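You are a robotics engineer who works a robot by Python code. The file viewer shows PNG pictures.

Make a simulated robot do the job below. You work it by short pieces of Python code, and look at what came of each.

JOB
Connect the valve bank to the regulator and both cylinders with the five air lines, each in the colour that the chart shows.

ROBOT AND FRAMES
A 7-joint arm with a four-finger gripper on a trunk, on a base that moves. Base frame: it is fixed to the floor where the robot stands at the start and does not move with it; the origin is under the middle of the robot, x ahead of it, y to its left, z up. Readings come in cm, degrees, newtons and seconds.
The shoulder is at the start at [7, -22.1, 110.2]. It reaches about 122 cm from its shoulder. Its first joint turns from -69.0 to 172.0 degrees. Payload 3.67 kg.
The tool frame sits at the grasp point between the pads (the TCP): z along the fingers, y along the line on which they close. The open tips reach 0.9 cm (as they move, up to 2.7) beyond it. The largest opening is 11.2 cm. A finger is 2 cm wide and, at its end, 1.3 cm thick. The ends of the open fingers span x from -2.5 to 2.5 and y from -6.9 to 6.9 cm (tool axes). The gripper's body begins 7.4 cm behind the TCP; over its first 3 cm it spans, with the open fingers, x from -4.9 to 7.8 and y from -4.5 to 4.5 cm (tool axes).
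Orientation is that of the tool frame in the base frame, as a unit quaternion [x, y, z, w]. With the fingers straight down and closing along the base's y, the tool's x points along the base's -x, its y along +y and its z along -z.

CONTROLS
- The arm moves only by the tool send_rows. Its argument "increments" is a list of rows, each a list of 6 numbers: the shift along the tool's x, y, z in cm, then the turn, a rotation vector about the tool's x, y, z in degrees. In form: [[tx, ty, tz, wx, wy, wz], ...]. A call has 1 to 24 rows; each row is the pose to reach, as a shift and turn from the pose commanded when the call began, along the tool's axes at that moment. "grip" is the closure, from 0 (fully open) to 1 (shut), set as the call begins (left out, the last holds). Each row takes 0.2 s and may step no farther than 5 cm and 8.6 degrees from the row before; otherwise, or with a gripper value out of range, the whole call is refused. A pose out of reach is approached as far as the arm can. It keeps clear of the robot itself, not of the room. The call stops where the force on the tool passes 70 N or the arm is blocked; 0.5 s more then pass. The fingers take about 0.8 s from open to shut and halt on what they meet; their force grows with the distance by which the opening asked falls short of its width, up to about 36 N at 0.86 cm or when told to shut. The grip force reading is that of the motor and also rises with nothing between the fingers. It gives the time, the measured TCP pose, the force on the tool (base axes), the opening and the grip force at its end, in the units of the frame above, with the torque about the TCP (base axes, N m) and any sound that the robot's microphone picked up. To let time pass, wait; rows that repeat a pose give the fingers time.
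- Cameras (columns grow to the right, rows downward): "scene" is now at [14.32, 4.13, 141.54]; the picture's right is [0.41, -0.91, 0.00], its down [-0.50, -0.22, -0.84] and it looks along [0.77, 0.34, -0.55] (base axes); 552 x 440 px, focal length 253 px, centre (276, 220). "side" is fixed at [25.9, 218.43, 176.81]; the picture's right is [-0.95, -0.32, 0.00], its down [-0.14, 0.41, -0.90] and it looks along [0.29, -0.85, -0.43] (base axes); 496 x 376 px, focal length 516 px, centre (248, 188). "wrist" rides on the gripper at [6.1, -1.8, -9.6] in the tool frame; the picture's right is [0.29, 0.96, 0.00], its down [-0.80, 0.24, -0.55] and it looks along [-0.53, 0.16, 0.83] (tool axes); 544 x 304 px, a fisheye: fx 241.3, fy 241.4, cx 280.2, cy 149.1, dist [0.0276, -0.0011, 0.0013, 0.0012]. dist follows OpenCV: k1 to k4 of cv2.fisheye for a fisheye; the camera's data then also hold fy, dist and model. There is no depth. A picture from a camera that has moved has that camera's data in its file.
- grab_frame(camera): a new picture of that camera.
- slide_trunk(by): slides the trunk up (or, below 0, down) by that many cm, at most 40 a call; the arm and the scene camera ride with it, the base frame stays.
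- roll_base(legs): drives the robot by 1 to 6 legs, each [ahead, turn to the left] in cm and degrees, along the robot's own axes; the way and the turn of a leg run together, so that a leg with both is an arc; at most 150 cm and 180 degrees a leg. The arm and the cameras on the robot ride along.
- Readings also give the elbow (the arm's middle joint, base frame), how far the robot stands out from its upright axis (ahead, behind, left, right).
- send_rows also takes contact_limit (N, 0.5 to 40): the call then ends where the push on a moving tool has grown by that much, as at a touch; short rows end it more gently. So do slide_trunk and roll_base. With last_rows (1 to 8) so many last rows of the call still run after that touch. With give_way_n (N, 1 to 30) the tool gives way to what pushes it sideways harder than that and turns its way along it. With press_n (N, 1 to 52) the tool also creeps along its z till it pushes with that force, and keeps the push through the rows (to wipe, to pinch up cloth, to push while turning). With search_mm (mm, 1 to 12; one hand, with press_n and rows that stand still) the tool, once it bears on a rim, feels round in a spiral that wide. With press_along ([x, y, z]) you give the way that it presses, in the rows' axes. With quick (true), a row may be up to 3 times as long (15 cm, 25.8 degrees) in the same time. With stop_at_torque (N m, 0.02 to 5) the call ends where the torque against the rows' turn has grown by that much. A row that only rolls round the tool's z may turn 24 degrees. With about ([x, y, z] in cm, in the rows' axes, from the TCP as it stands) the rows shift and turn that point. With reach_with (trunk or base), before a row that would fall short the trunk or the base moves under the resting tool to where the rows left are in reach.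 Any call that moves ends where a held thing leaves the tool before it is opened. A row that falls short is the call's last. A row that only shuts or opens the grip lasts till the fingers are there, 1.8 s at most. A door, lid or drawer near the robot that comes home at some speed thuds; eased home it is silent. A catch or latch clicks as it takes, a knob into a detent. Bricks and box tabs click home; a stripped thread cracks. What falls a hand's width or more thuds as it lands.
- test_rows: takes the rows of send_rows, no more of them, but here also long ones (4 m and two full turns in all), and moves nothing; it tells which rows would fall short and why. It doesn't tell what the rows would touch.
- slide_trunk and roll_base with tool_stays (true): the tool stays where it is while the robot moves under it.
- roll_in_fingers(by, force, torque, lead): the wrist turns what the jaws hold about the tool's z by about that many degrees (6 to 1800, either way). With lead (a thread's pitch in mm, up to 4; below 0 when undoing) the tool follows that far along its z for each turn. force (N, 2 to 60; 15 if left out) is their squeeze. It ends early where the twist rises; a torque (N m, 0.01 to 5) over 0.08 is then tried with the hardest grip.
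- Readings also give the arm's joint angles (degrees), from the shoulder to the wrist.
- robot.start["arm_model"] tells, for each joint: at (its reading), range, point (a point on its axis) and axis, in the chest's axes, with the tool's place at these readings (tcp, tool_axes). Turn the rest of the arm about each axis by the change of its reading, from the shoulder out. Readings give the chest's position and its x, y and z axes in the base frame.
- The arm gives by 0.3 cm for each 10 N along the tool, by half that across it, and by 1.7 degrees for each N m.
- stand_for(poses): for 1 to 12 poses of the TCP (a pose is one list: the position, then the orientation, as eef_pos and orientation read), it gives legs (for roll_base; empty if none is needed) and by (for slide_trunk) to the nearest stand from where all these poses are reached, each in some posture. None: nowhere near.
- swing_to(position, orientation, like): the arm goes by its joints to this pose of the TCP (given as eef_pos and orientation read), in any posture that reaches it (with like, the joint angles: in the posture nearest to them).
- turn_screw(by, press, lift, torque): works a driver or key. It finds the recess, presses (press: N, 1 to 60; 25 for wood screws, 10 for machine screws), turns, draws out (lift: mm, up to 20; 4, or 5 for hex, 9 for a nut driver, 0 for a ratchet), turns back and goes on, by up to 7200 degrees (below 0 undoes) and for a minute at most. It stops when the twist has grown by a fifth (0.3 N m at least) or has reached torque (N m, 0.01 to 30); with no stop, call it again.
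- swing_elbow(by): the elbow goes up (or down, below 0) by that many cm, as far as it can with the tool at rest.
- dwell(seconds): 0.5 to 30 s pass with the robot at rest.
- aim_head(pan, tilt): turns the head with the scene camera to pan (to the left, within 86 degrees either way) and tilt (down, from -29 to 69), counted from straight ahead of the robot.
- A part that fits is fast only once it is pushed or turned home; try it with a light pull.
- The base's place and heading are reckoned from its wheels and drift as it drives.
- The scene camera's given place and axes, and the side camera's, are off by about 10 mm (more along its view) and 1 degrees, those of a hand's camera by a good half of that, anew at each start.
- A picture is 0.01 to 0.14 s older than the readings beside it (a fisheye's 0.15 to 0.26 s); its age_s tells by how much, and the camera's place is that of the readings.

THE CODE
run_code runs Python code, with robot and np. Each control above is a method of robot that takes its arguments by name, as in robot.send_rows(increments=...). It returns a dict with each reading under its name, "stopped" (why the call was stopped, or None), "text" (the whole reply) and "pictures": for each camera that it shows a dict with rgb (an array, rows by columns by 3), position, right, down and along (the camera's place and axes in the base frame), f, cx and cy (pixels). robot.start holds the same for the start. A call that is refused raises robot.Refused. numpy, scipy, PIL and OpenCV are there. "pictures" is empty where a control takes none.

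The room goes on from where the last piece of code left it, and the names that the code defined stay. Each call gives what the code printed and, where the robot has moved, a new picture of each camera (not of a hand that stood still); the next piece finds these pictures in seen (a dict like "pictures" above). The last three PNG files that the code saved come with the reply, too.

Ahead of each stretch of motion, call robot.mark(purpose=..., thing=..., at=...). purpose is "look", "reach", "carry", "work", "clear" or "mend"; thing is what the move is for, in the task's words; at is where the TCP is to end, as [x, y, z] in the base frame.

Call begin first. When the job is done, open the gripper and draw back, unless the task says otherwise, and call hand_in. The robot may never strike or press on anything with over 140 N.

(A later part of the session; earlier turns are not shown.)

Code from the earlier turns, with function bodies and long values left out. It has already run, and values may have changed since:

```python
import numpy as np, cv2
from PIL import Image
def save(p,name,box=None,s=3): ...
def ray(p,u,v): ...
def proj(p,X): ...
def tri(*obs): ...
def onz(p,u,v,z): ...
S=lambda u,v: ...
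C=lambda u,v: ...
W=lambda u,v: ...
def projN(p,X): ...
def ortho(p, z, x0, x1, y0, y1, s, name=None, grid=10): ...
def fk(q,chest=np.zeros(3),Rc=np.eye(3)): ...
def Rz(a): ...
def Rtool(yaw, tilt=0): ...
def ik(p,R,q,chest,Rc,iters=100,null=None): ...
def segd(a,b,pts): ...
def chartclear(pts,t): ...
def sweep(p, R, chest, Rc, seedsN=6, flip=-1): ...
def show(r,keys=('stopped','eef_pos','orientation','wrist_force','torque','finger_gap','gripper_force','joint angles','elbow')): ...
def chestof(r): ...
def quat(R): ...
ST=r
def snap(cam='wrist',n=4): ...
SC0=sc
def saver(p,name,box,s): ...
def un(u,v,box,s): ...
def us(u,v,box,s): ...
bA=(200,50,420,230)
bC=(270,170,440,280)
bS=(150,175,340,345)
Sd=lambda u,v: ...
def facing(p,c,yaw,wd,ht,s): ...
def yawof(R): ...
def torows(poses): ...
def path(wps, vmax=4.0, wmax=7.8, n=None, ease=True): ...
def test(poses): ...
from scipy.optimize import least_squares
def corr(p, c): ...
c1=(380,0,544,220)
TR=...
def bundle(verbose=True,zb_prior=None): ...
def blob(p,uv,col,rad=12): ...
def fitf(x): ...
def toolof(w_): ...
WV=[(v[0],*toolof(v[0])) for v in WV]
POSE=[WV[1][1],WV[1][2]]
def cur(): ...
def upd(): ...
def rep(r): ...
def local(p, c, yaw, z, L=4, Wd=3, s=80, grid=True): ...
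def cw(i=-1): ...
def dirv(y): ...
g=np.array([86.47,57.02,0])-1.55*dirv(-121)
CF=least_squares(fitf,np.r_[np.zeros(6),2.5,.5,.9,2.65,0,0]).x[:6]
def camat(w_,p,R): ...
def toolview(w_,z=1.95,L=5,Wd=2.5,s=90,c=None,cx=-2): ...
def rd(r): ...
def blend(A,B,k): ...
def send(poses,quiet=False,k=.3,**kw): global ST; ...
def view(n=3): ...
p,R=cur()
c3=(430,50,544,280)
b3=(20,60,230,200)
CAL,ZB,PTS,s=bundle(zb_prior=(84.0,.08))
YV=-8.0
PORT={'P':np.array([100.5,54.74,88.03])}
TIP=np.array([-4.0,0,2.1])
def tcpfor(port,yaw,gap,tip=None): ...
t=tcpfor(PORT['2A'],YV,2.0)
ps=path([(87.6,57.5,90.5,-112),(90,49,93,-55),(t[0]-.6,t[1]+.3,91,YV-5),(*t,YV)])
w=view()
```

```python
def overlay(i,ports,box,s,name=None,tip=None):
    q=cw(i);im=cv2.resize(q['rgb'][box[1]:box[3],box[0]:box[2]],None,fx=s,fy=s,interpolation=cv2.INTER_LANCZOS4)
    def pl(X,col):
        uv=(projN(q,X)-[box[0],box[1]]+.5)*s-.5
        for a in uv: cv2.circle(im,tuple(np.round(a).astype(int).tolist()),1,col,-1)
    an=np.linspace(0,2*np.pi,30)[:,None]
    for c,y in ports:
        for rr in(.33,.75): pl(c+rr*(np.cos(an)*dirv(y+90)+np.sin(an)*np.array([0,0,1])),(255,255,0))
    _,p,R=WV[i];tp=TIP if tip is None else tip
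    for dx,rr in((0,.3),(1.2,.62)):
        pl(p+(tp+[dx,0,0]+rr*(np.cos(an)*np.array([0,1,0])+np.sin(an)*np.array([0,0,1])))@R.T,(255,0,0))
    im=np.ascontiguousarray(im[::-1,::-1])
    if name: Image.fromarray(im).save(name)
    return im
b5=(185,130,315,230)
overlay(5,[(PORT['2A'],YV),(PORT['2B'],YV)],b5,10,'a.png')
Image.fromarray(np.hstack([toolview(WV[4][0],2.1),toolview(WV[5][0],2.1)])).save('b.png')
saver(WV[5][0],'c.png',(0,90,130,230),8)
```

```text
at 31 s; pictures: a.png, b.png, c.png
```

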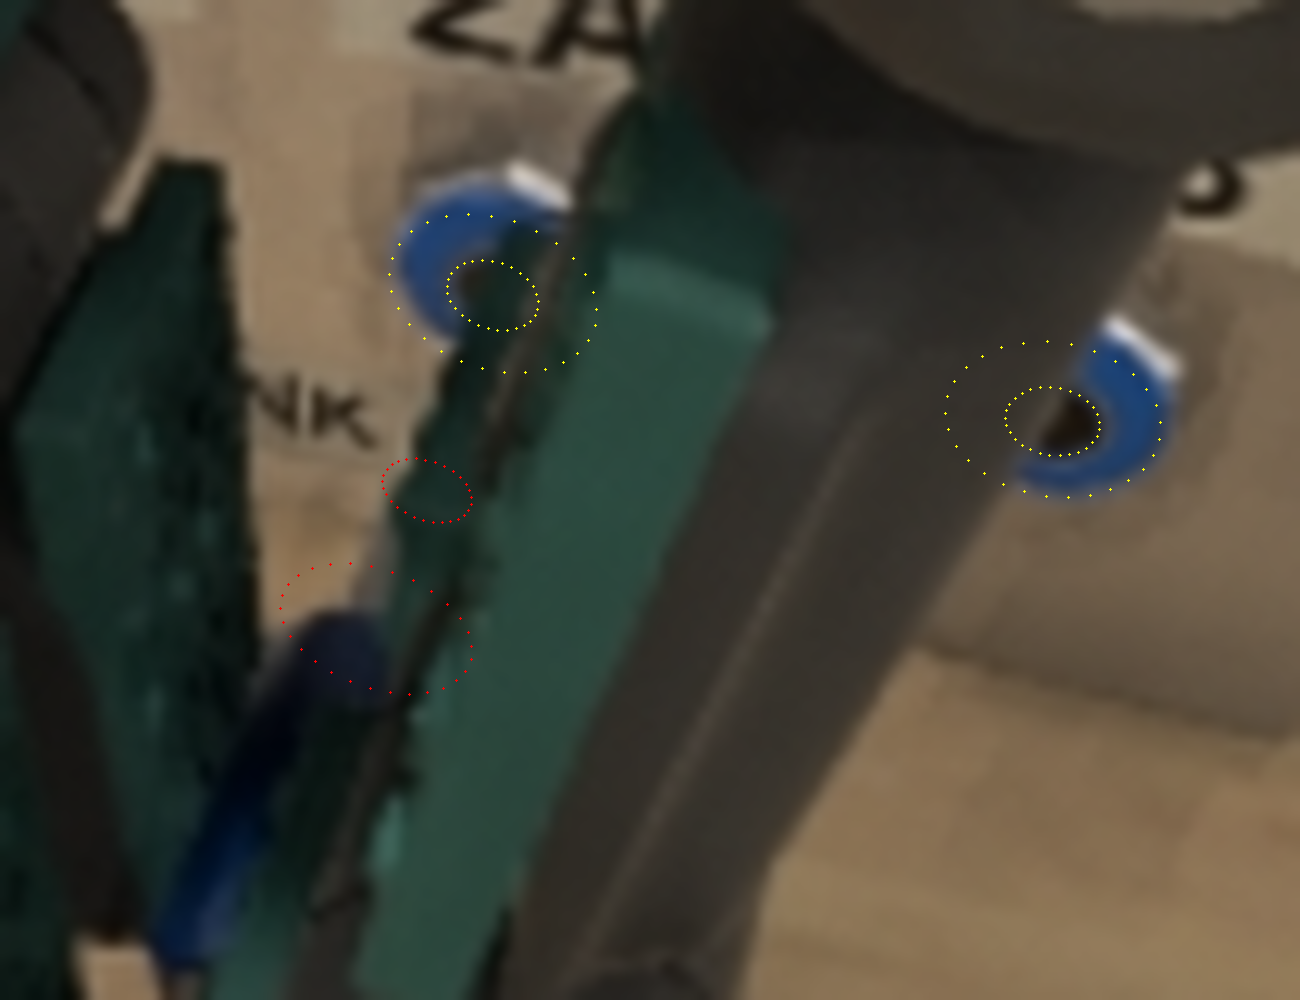

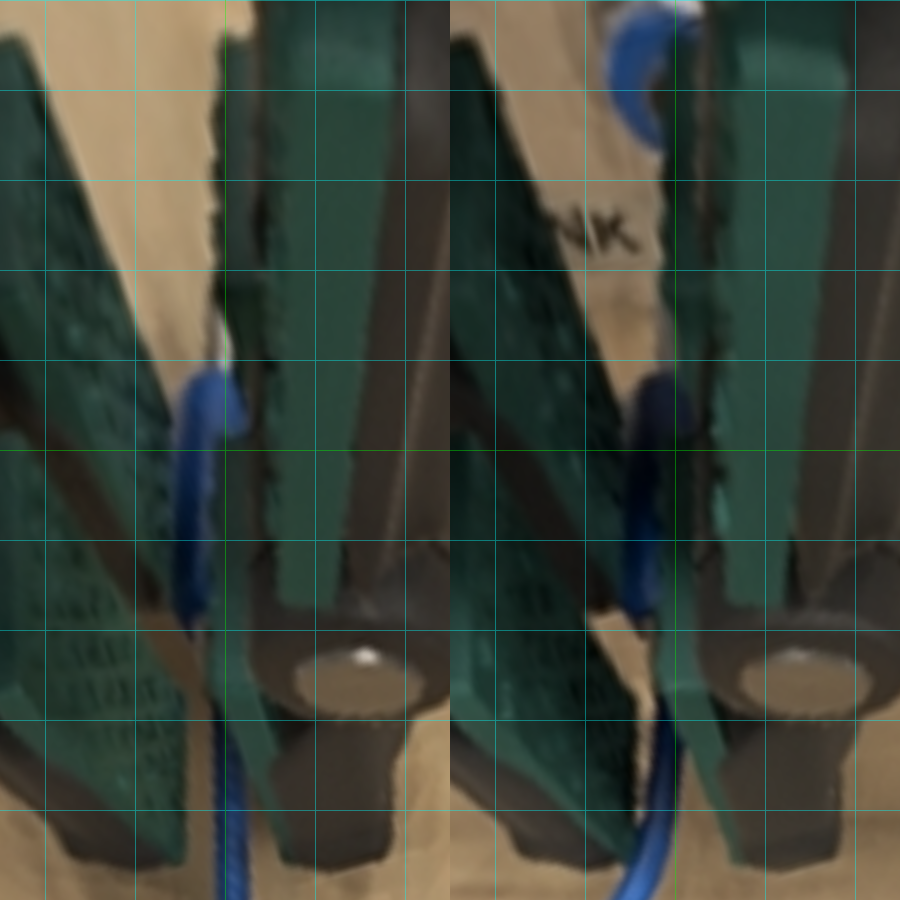

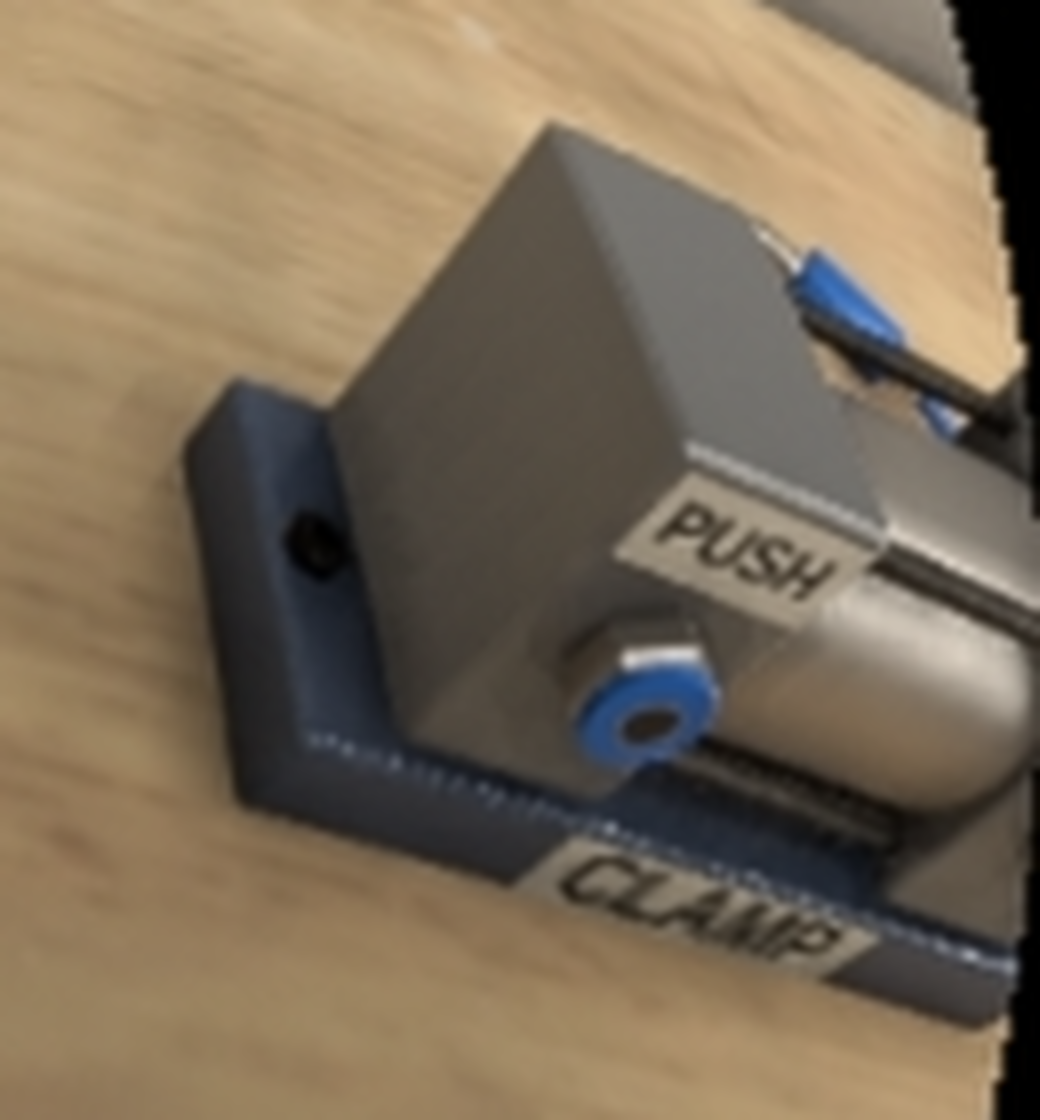

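```python
TIP=np.array([-3.62,0,2.1])
def depth(port,yaw):
    p,R=rd(ST);d=p+R@TIP-port;return np.array([d@dirv(yaw),d@dirv(yaw+90),d[2]]).round(2)
port=PORT['2A']+0.03*dirv(YV-90)
robot.mark(purpose='work',thing='push the blue plug into port 2A',at=tcpfor(port,YV,-1.2).round(1).tolist())
gaps=[1.9,1.4,.95,.6,.35,.15,0,-.15,-.3,-.45,-.6,-.75,-.9,-1.05,-1.2]
send([(tcpfor(port,YV,g),Rtool(YV)) for g in gaps],contact_limit=6)
print(depth(port,YV))
w=view();overlay(-1,[(port,YV)],b5,9,'a.png');
```

```text
t 34.1 pos [95.8  43.16 90.16] read [95.8, 43.16, 90.16] yaw -8.3 z [0.002, 0.002] F [-1.5, 0.6, -0.7] T [0.02, 0.02, 0.01] gap 1.16 35.5 
   q [137.3, 26.7, 2.2, 110.6, -43.2, -31.3, 37.5] elb [70.59, 31.76, 151.94] chest z 120.18 chart [13.1 15.7] stopped stopped in row 14: the force on the tool changed by as much as was asked; the commanded pose now lies on the row's line, as far along as the tool got ["stopped in row 14: the force on the tool changed by as much as was asked; the commanded pose now lies on the row's line, as far along as the tool got"]
[ 0.58 -0.1   0.04]
view 6
at 34 s; pictures: scene, wrist, side, a.png
```

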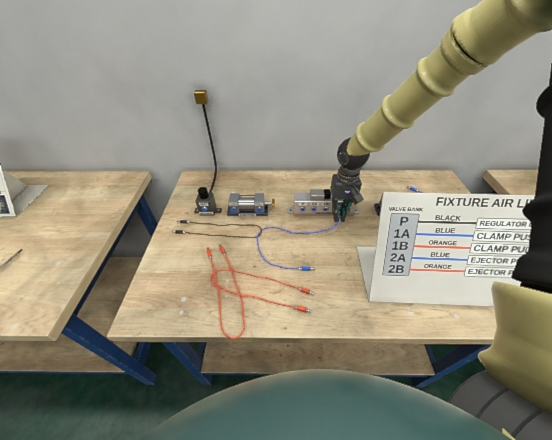

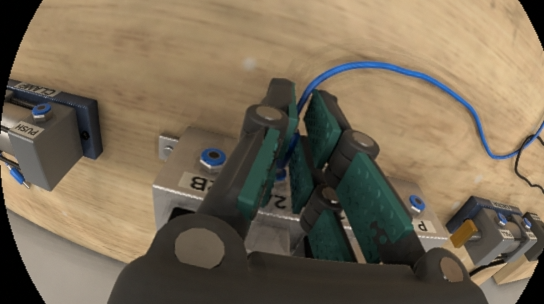

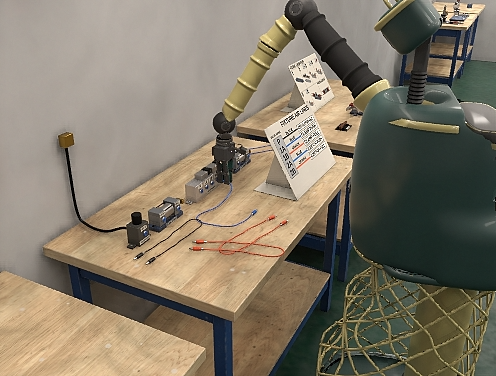

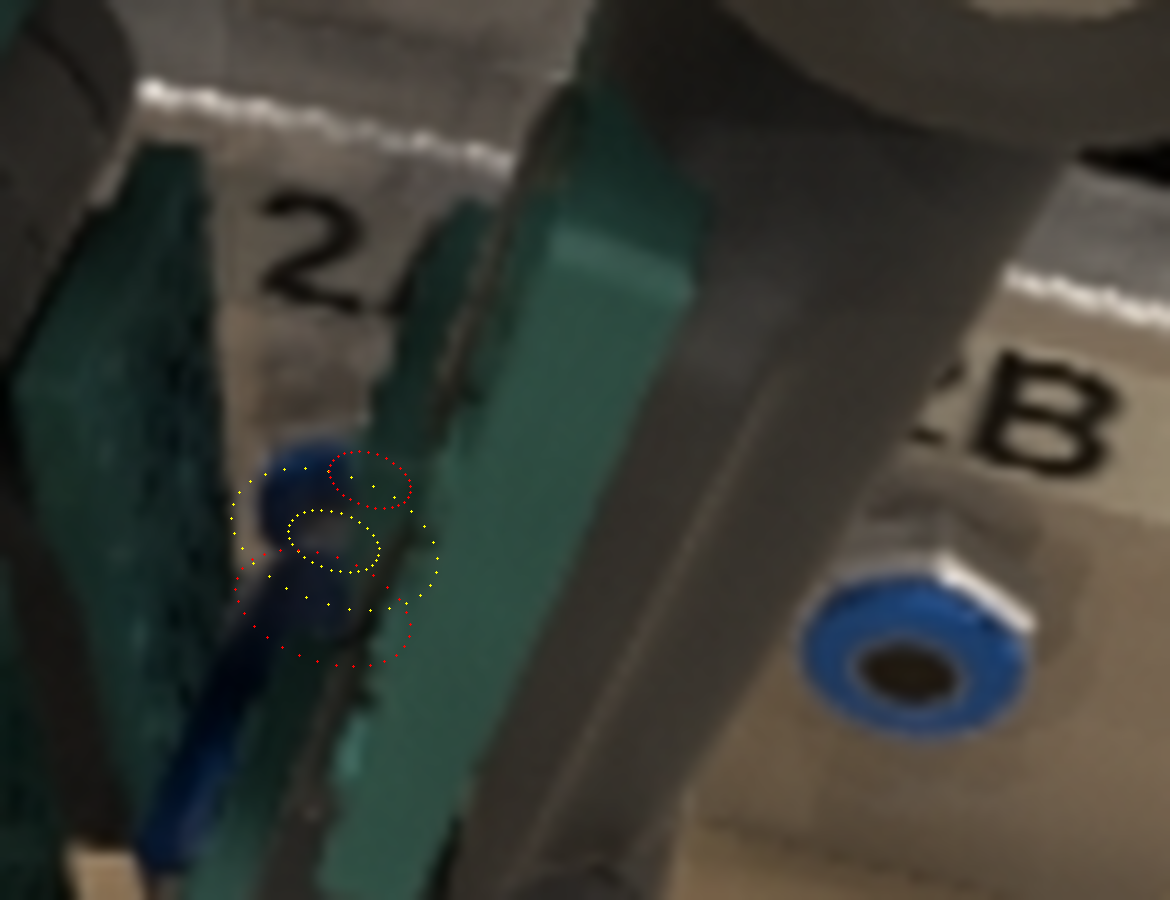

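```python
def rel(dxs,dy=0,dz=0):
    p,R=cur();return [(p+R@np.array([-d,dy,dz]),R) for d in dxs]
r=send(rel(np.arange(.12,1.4,.12)),contact_limit=28)
print(r['text']);print(depth(port,YV))
w=view();overlay(-1,[(port,YV)],b5,9,'a.png');
```

```text
t 36.5 pos [96.29 43.12 90.25] read [96.29, 43.12, 90.25] yaw -8.3 z [-0.016, 0.001] F [-19.8, -0.3, 0.6] T [0.0, 0.37, -0.1] gap 1.16 35.7 
   q [136.5, 27.1, 3.1, 108.9, -42.2, -33.5, 36.4] elb [70.65, 31.82, 151.26] chest z 120.13 chart [13.7 16.7] stopped None ['heard: snap']
clock: 36.5
eef_pos: [96.29, 43.12, 90.25]
orientation: [0.072, 0.997, 0.0, -0.008]
wrist_force: [-19.8, -0.3, 0.6]
torque: [0.0, 0.37, -0.1]
finger_gap: 1.16
gripper_force: 35.7
joint angles: [136.5, 27.1, 3.1, 108.9, -42.2, -33.5, 36.4]
elbow: [70.65, 31.82, 151.26]
joints allow a turn about the tool's z of: [220.0, -230.0]
trunk travel left (down, up): [-64.9, 19.1]
robot x, y, heading: [23.66, 71.15, 7.8]
stands out: [75.3, 28.0, 30.0, 54.1]
chest position: [23.37, 71.36, 120.13]
chest axes: [[0.9908, 0.1357, 0.0014], [-0.1357, 0.9908, 0.0002], [-0.0013, -0.0004, 1.0]]
head pan, tilt: [-15.0, 44.9]
heard: snap
[ 1.03 -0.08  0.06]
view 7
at 37 s; pictures: scene, wrist, side, a.png
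```

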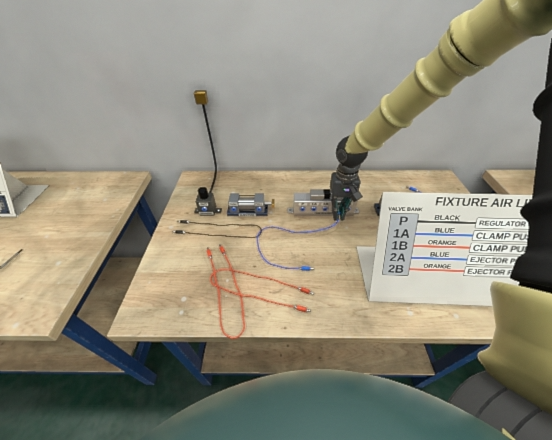

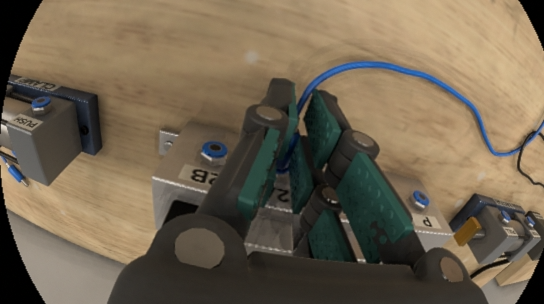

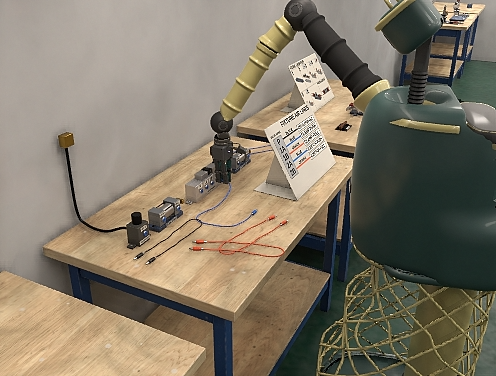

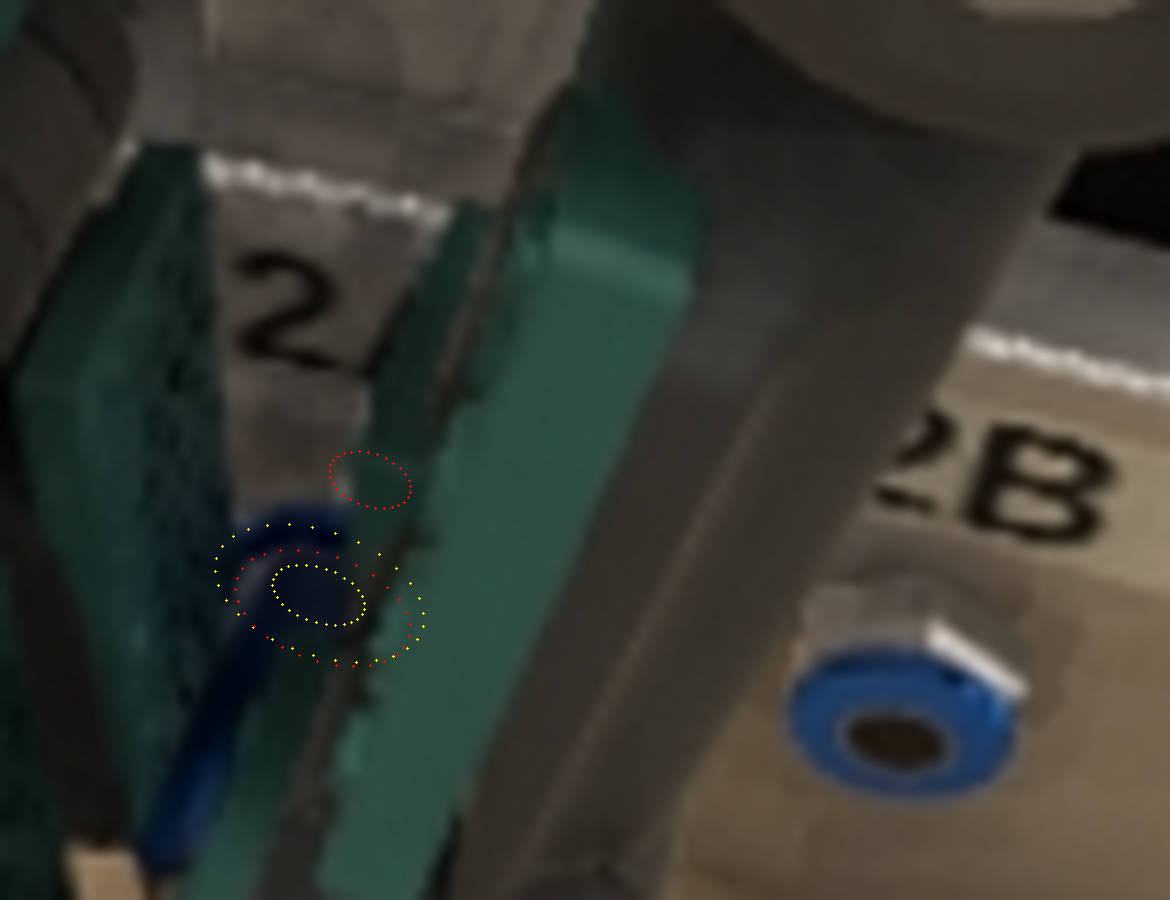

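```python
p6,R6=WV[6][1],WV[6][2]
POSE[:]=(p6+R6@np.array([-1.32,0,0]),R6)
robot.mark(purpose='work',thing='light pull on the blue plug in port 2A',at=[96.1,43.2,90.1])
ps=rel([-.5,-.95,-1.2]);r=send(ps,k=0);POSE[:]=ps[-1]
print(depth(port,YV))
```

```text
t 37.5 pos [95.92 43.14 90.16] read [96.19, 43.06, 90.2] yaw -8.3 z [0.002, 0.002] F [10.7, -4.7, -2.8] T [-0.11, -0.14, -0.16] gap 1.16 35.8 
   q [137.2, 26.4, 2.1, 110.2, -42.8, -31.3, 37.2] elb [70.6, 32.24, 151.79] chest z 120.14 chart [13.5 16.3] stopped None []
[ 0.99 -0.15  0.09]
at 38 s; pictures: scene, wrist, side
```

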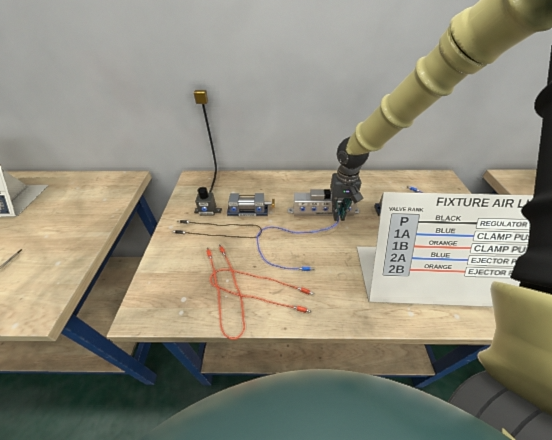

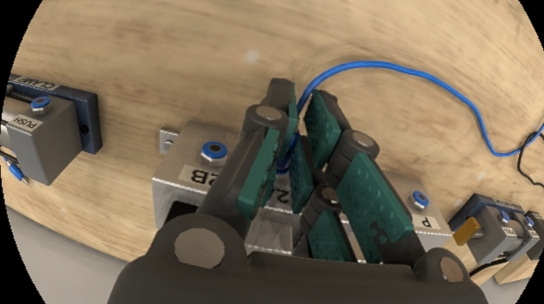

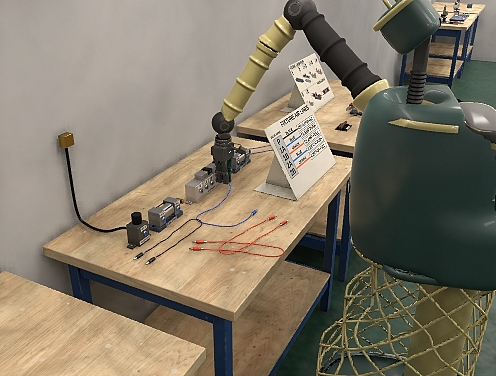

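```python
sc=snap('scene');CZ0=120.2
obsS=[(PORT['P'],us(262,312,bC,8)),(PORT['1A'],us(353,312,bC,8)),(PORT['1B'],us(444,312,bC,8)),(PORT['2A'],us(535,313,bC,8)),(PORT['2B'],us(625,313,bC,8)),
 (PTS['bluebody'],blob(SC0,us(268,618,bC,8),'blue',4)),(PTS['orA1'],blob(SC0,us(1088,812,bS,7),'orange',5)),(PTS['orA2'],blob(SC0,us(1063,940,bS,7),'orange',5)),(PTS['foot'],us(697,617,bC,8))]
c0=cw(0)
for a,b in [((120,920),(414,546)),((291,935),(508,520))]:
    obsS.append((onz(c0,*un(*a,bA,6),84.6),blob(SC0,us(*b,bS,7),'orange',4)))
obsS.append((onz(c0,*un(1108,516,bA,6),84.0),us(826,283,bS,7)));obsS.append((onz(c0,*un(555,372,bA,6),84.0),us(541,282,bS,7)))
f=lambda c:np.r_[c[:3]/2,c[3:]/1.5,np.concatenate([(projN(corr(SC0,c),X)-uv)/.5 for X,uv in obsS])]
s=least_squares(f,np.zeros(6),loss='soft_l1');CS=s.x;print(CS,(s.fun[6:]*.5).round(1))
SCC=corr(SC0,CS)
def scene(n=4):
    p=snap('scene',n);q=dict(SCC);q['rgb']=p['rgb'];dz=ST['chest position'][2]-CZ0
    q['position']=SCC['position']+[0,0,dz if abs(dz)>.25 else 0];return q
sc=scene();ortho(sc,84.6,58,112,30,108,17,'a.png',5)
print('ejector',onz(c0,*un(628,320,bA,6),87.6),onz(c0,*un(1001,413,bA,6),87.6))
saver(WV[6][0],'b.png',(400,150,544,290),8)
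saver(WV[5][0],'c.png',(400,150,544,290),8)
```

```text
[-0.89  0.12  0.09 -1.13 -0.05  0.96] [-0.1  0.3 -0.1  0.2 -0.1  0.1 -0.  -0.1  0.1 -0.1  0.2 -0.  -0.2  0.1  0.1  0.2  0.1 -0.5  0.1 -0.3 -0.1 -0.4 -0.3 -0.1  0.2  0.2]
ejector [104.61  78.9   87.6 ] [103.32  69.9   87.6 ]
at 38 s; pictures: a.png, b.png, c.png
```

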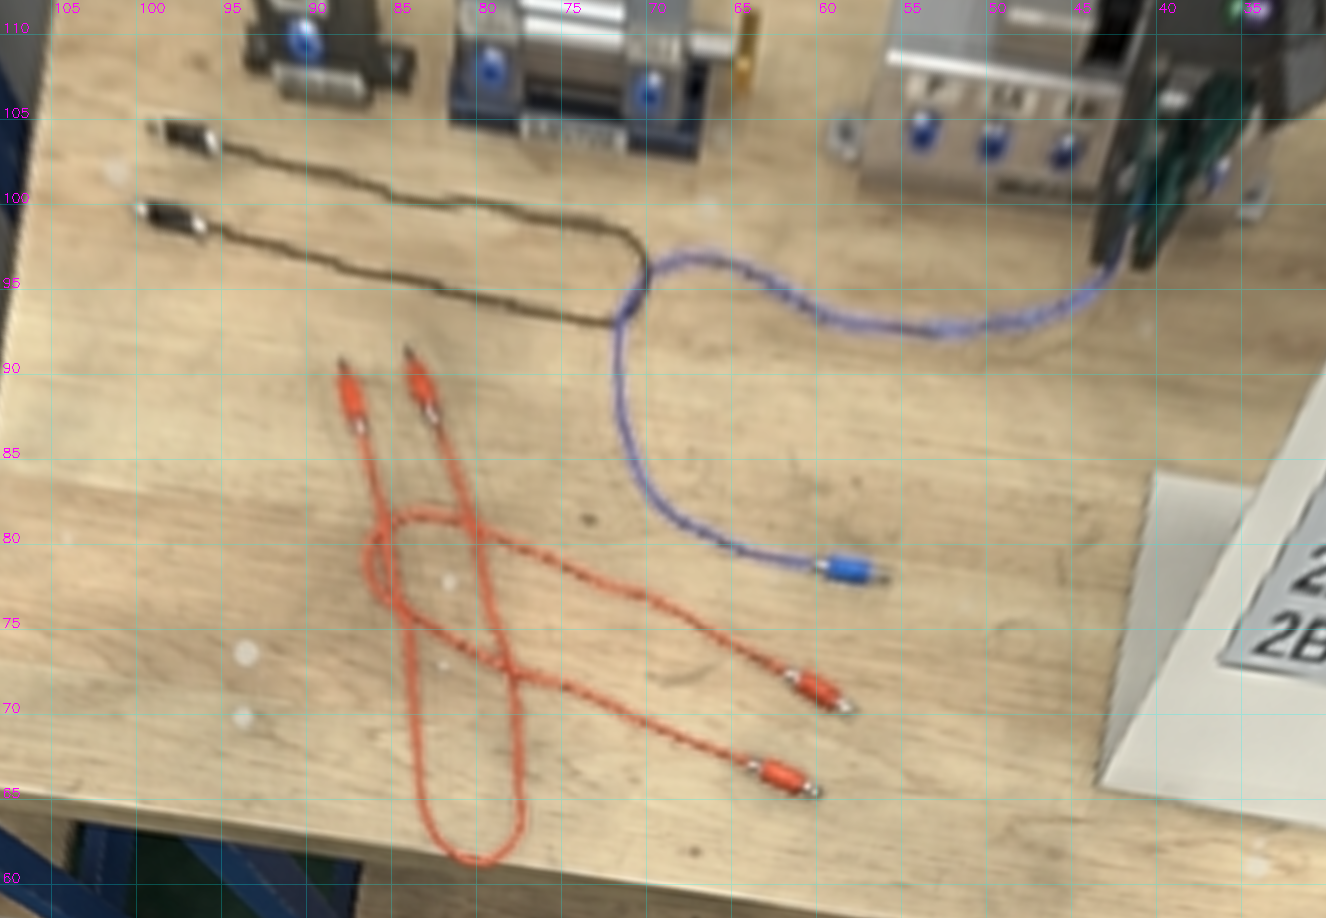

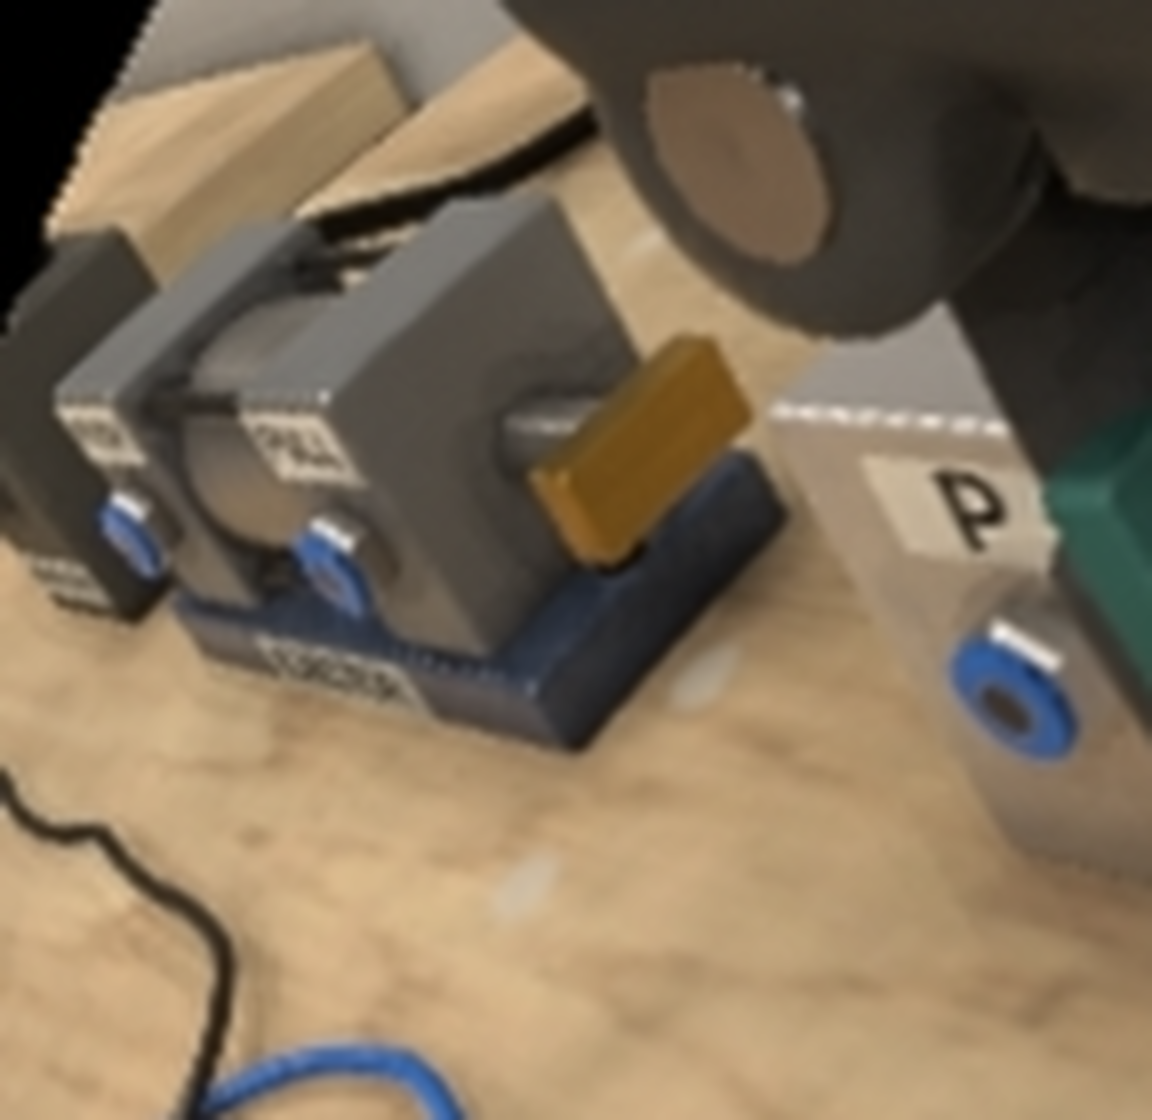

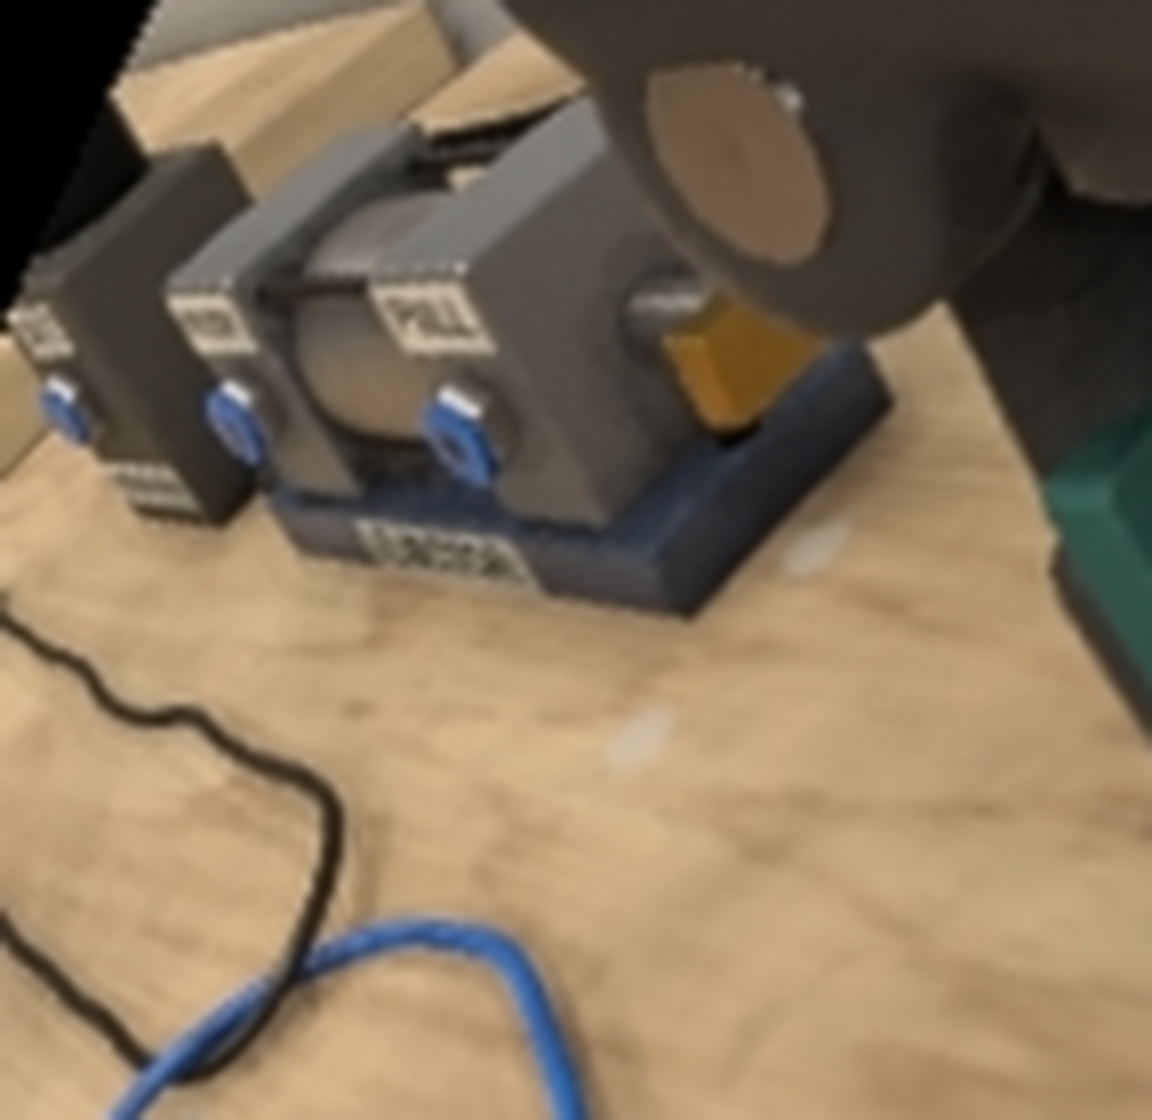

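```python
b6=(400,150,544,290)
TR['push'][0]+= [(5,*un(232,428,b6,8)),(6,*un(127,541,b6,8))]
TR['pull'][0]+= [(5,*un(455,444,b6,8)),(6,*un(326,578,b6,8))]
TR['P'][0].append((6,*un(1003,707,b6,8)))
TR['spotA'][0]+=[(5,*un(818,548,b6,8)),(6,*un(703,678,b6,8))]
TR['spotB']=([(0,*un(1127,617,bA,6)),(5,*un(641,738,b6,8)),(6,*un(527,885,b6,8))],0)
TR['ejcorner']=([(0,*un(1108,517,bA,6)),(5,*un(690,618,b6,8)),(6,*un(579,751,b6,8))],0)
TR['2B'][0]+=[(5,*un(1062,422,b5,10)),(6,*un(908,672,b5,9))]
TR['reg']=([(5,*un(62,414,b6,8))],None)
TR['cpush']=([(5,*un(652,725,(0,90,130,230),8))],None)
CAL,ZB,PTS,s=bundle(zb_prior=(84.0,.08))
print(tri((cw(5),*TR['reg'][0][0][1:]),(SCC,*us(381,240,bS,7))))
def leave(nxt,via=(),grip=.74,up=3.6,**kw):
    p,R=cur();y=yawof(R)
    first=[(p+R@np.array([-.15,0,0]),R)]*2
    POSE_=cur();ps=path([(p[0]-.3,p[1],p[2]+up,y)]+list(via)+[nxt],**kw)
    return first+ps
g=np.array([78.5,58.1,0])-1.6*dirv(-100)
robot.mark(purpose='clear',thing='blue plug in port 2A',at=[95.6,43.2,94])
p,R=cur();send([(p+R@np.array([-.2,0,0]),R)],grip=.75,k=0,quiet=True)
robot.mark(purpose='reach',thing='other plug of the blue air line',at=[g[0],g[1],86.85])
p,R=cur();ps=path([(p[0]-.3,p[1]+.05,p[2]+3.6,-8),(91,53,95,-35),(g[0],g[1],91,-100)]);print(len(ps))
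send(ps,grip=.72)
w=view();Image.fromarray(local(cw(),[78.5,58.1],-100,84.62,s=100,Wd=3)).save('a.png')
```

```text
Traceback (most recent call last):
  File "code30", line 3, in <module>
    TR['push'][0]+= [(5,*un(232,428,b6,8)),(6,*un(127,541,b6,8))]
    ~~~~~~~~~~^^^
TypeError: 'tuple' object does not support item assignment
at 38 s; pictures: none, as the robot has not moved
```

```python
def add(n,*obs,h=None):
    if n not in TR: TR[n]=([],h)
    for o in obs:
        if o not in TR[n][0]: TR[n][0].append(o)
add('push',(5,*un(232,428,b6,8)),(6,*un(127,541,b6,8)))
add('pull',(5,*un(455,444,b6,8)),(6,*un(326,578,b6,8)))
add('P',(6,*un(1003,707,b6,8)))
add('spotA',(5,*un(818,548,b6,8)),(6,*un(703,678,b6,8)))
add('spotB',(0,*un(1127,617,bA,6)),(5,*un(641,738,b6,8)),(6,*un(527,885,b6,8)),h=0)
add('ejcorner',(0,*un(1108,517,bA,6)),(5,*un(690,618,b6,8)),(6,*un(579,751,b6,8)),h=0)
add('2B',(5,*un(1062,422,b5,10)),(6,*un(908,672,b5,9)))
add('reg',(5,*un(62,414,b6,8)))
add('cpush',(5,*un(652,725,(0,90,130,230),8)))
CAL,ZB,PTS,s=bundle(zb_prior=(84.0,.08))
print(tri((cw(5),*TR['reg'][0][0][1:]),(SCC,*us(381,240,bS,7))))
g=np.array([78.5,58.1,0])-1.6*dirv(-100)
robot.mark(purpose='clear',thing='blue plug in port 2A',at=[95.6,43.2,94])
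p,R=cur();send([(p+R@np.array([-.2,0,0]),R)],grip=.75,k=0,quiet=True)
robot.mark(purpose='reach',thing='other plug of the blue air line',at=[g[0],g[1],86.85])
p,R=cur();ps=path([(p[0]-.3,p[1]+.05,p[2]+3.6,-8),(91,53,95,-35),(g[0],g[1],91,-100)]);print(len(ps))
send(ps,grip=.72)
w=view();Image.fromarray(local(cw(),[78.5,58.1],-100,84.62,s=100,Wd=3)).save('a.png')
```

```text
cal [-0.67 -0.03 -0.25  0.01  0.17  0.13] +- [0.03 0.05 0.07 0.13 0.09 0.08] zb 83.96 +-0.07 f [2.46 0.51 0.86 2.65 0.03] cost 16.8
  spotA [104.93  65.45  83.95] [0.06 0.06 0.08] [(0, [-0.0, -0.0]), (1, [0.0, 0.1]), (5, [0.2, 0.1]), (6, [0.0, 0.1])]
  bluebody [86.7  57.13 84.57] [0.04 0.06 0.08] [(0, [0.3, -0.2]), (1, [-0.3, -0.1]), (2, [0.0, 0.4]), (3, [0.3, 0.2])]
  bluetip [85.43 54.98 84.58] [0.05 0.07 0.08] [(0, [0.4, -0.2]), (1, [0.2, 0.2])]
  blueferr [87.6  58.58 84.58] [0.05 0.06 0.08] [(0, [-0.2, 0.2]), (1, [-0.2, -0.1])]
  foot [84.73 39.76 84.05] [0.07 0.32 0.28] [(0, [-0.1, -0.1]), (1, [0.0, -0.2]), (2, [-0.2, 0.1])]
  orA1 [71.46 59.87 84.58] [0.08 0.06 0.08] [(1, [-0.1, 0.1]), (2, [0.2, 0.0]), (3, [0.1, -0.1])]
  orA2 [66.4  61.96 84.57] [0.11 0.09 0.08] [(1, [0.0, -0.9]), (2, [0.1, 0.1]), (3, [-0.1, 0.8])]
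  P [100.69  54.61  87.95] [0.05 0.05 0.08] [(1, [0.3, 0.3]), (2, [-0.1, 0.1]), (4, [-0.0, -0.2]), (6, [0.1, -0.3])]
  1A [100.02  50.77  88.02] [0.17 0.21 0.17] [(1, [-0.1, 0.1]), (2, [0.0, -0.3]), (4, [0.1, -0.1])]
  1B [99.44 46.82 88.01] [0.16 0.26 0.18] [(1, [-0.1, 0.1]), (2, [0.1, -0.2]), (4, [0.1, -0.1])]
  2A [99.25 42.4  87.71] [0.53 0.89 0.82] [(0, [0.0, 0.0]), (2, [-0.1, -0.0])]
  2B [98.39 38.78 87.91] [0.12 0.06 0.14] [(0, [0.1, -0.8]), (2, [0.0, -0.1]), (5, [-0.1, -0.1]), (6, [0.1, 0.3])]
  corner [102.05  57.31  83.96] [0.07 0.06 0.08] [(1, [0.1, 0.1]), (4, [-0.1, -0.1])]
  lug1 [105.76  59.14  84.52] [0.26 0.11 0.23] [(1, [0.0, -0.3]), (4, [-0.0, 0.2])]
  push [104.34  78.81  88.02] [0.1  0.1  0.12] [(0, [-0.1, 0.4]), (5, [-0.1, -0.1]), (6, [0.2, -0.2])]
  pull [103.02  69.94  88.  ] [0.08 0.08 0.1 ] [(0, [-0.0, 0.0]), (5, [0.2, -0.1]), (6, [-0.2, 0.0])]
  spotB [100.73  66.25  83.95] [0.07 0.09 0.08] [(0, [-0.4, 0.7]), (5, [0.0, 0.0]), (6, [0.4, -0.2])]
  ejcorner [103.28  67.05  83.97] [0.08 0.11 0.08] [(0, [0.7, -0.1]), (5, [-0.5, -0.0]), (6, [-0.1, -0.2])]
  reg [104.49  85.49  89.  ] [ 8.18 19.85  5.  ] [(5, [0.0, -0.0])]
  cpush [95.4  26.01 89.  ] [4.03 7.32 5.  ] [(5, [0.0, 0.0])]
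(array([105.86,  89.08,  88.02]), [0.14, 0.14])
15
t 41.9 pos [78.75 59.67 90.99] read [78.69, 59.67, 90.98] yaw -99.9 z [-0.001, -0.002] F [-0.9, 0.0, -0.4] T [0.0, -0.04, 0.01] gap 3.15 0.0 
   q [143.4, -3.1, 2.7, 133.1, 3.4, -10.4, 108.2] elb [66.82, 58.08, 159.61] chest z 120.13 chart [17.8 17.8] stopped None []
view 8
at 42 s; pictures: scene, wrist, side, a.png
```

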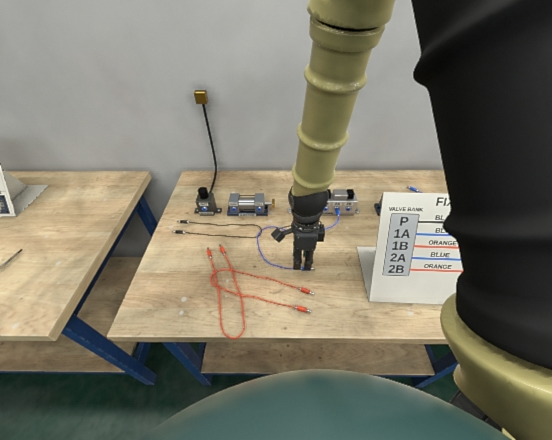

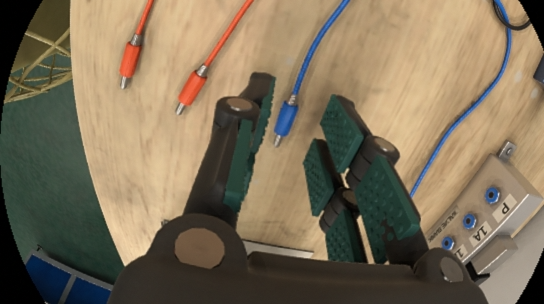

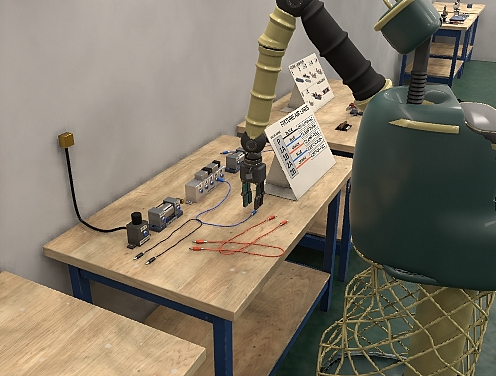

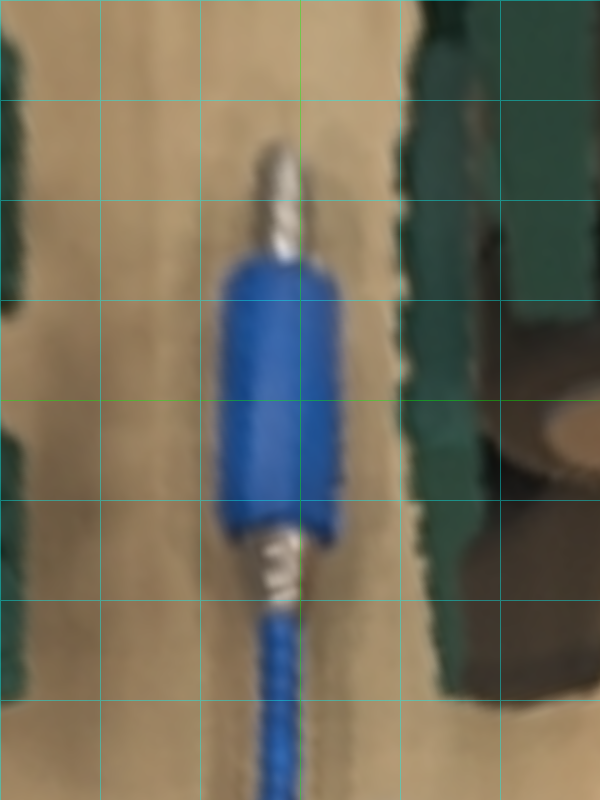

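```python
YV=-8.4;ZG=86.82
PORT['P']=np.array([100.68,54.62,87.96])
for i,n in enumerate(['1A','1B','2A','2B']): PORT[n]=PORT['P']+4.0*(i+1)*dirv(YV-90)
PORT['epush']=np.array([104.33,78.82,87.98]);PORT['epull']=np.array([103.02,69.93,87.98]);PORT['reg']=np.array([105.85,89.08,87.98])
def grasp(c,yaw,front,lat,dyaw=0,ahead=2.65):
    # c,yaw: centre and heading of the local view; front: silhouette front of the sleeve; lat: offset to the left
    q=cw();F=np.array([c[0],c[1],84.62])+front*dirv(yaw)+lat*dirv(yaw+90)
    par=0.62*((F-q['position'])@dirv(yaw))/(q['position'][2]-84.62)
    y=yaw+dyaw;g=F-(par+ahead)*dirv(y);g[2]=ZG
    send(path([(g[0],g[1],ZG+2,y),(*g,y)],vmax=1.6),quiet=True)
    w0=view();send([(g,Rtool(y))],grip=1.0);w1=view()
    im=np.hstack([toolview(w0,2.2,L=4,cx=-1.5),toolview(w1,2.12,L=4,cx=-1.5)]);return im
im=grasp([78.5,58.1],-100,1.42,.18,-.3);Image.fromarray(im).save('a.png')
TIP=np.array([-3.85,0,2.12])
if 1.0<ST['finger_gap']<1.4:
    t=tcpfor(PORT['epush'],YV,1.5);print(t)
    robot.mark(purpose='carry',thing='blue air line to ejector PUSH',at=tcpfor(PORT['epush'],YV,-1.0).round(1).tolist())
    ps=path([(79.5,60,91,-88),(84,63,96,-25),(90,77,95.5,-8),(t[0]-1.5,t[1]+.2,91,YV),(*t,YV)]);print(len(ps));test(ps)
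    send(ps);w=view()
    overlay(-1,[(PORT['epush'],YV),(PORT['epull'],YV)],(110,120,330,240),6,'b.png')
```

```text
view 9
t 44.1 pos [78.93 59.61 86.79] read [78.86, 59.58, 86.72] yaw -100.3 z [-0.001, -0.001] F [-0.2, 0.4, 0.0] T [0.02, 0.01, -0.04] gap 1.17 35.8 
   q [138.0, -3.1, 2.4, 131.8, 4.1, -6.3, 107.6] elb [70.41, 58.54, 156.44] chest z 120.12 chart [17.6 18.1] stopped None []
view 10
[99.04 79.6  90.1 ]
19
every row is in reach
t 48.4 pos [99.03 79.63 90.1 ] read [99.0, 79.71, 90.1] yaw -8.3 z [0.001, -0.0] F [-1.0, 0.6, 0.0] T [0.0, -0.02, -0.01] gap 1.17 35.5 
   q [127.1, -0.1, 22.7, 96.5, -30.9, -36.7, 55.7] elb [76.64, 58.06, 148.87] chest z 120.15 chart [33.1 42.2] stopped None []
view 11
at 48 s; pictures: scene, wrist, side, a.png, b.png
```

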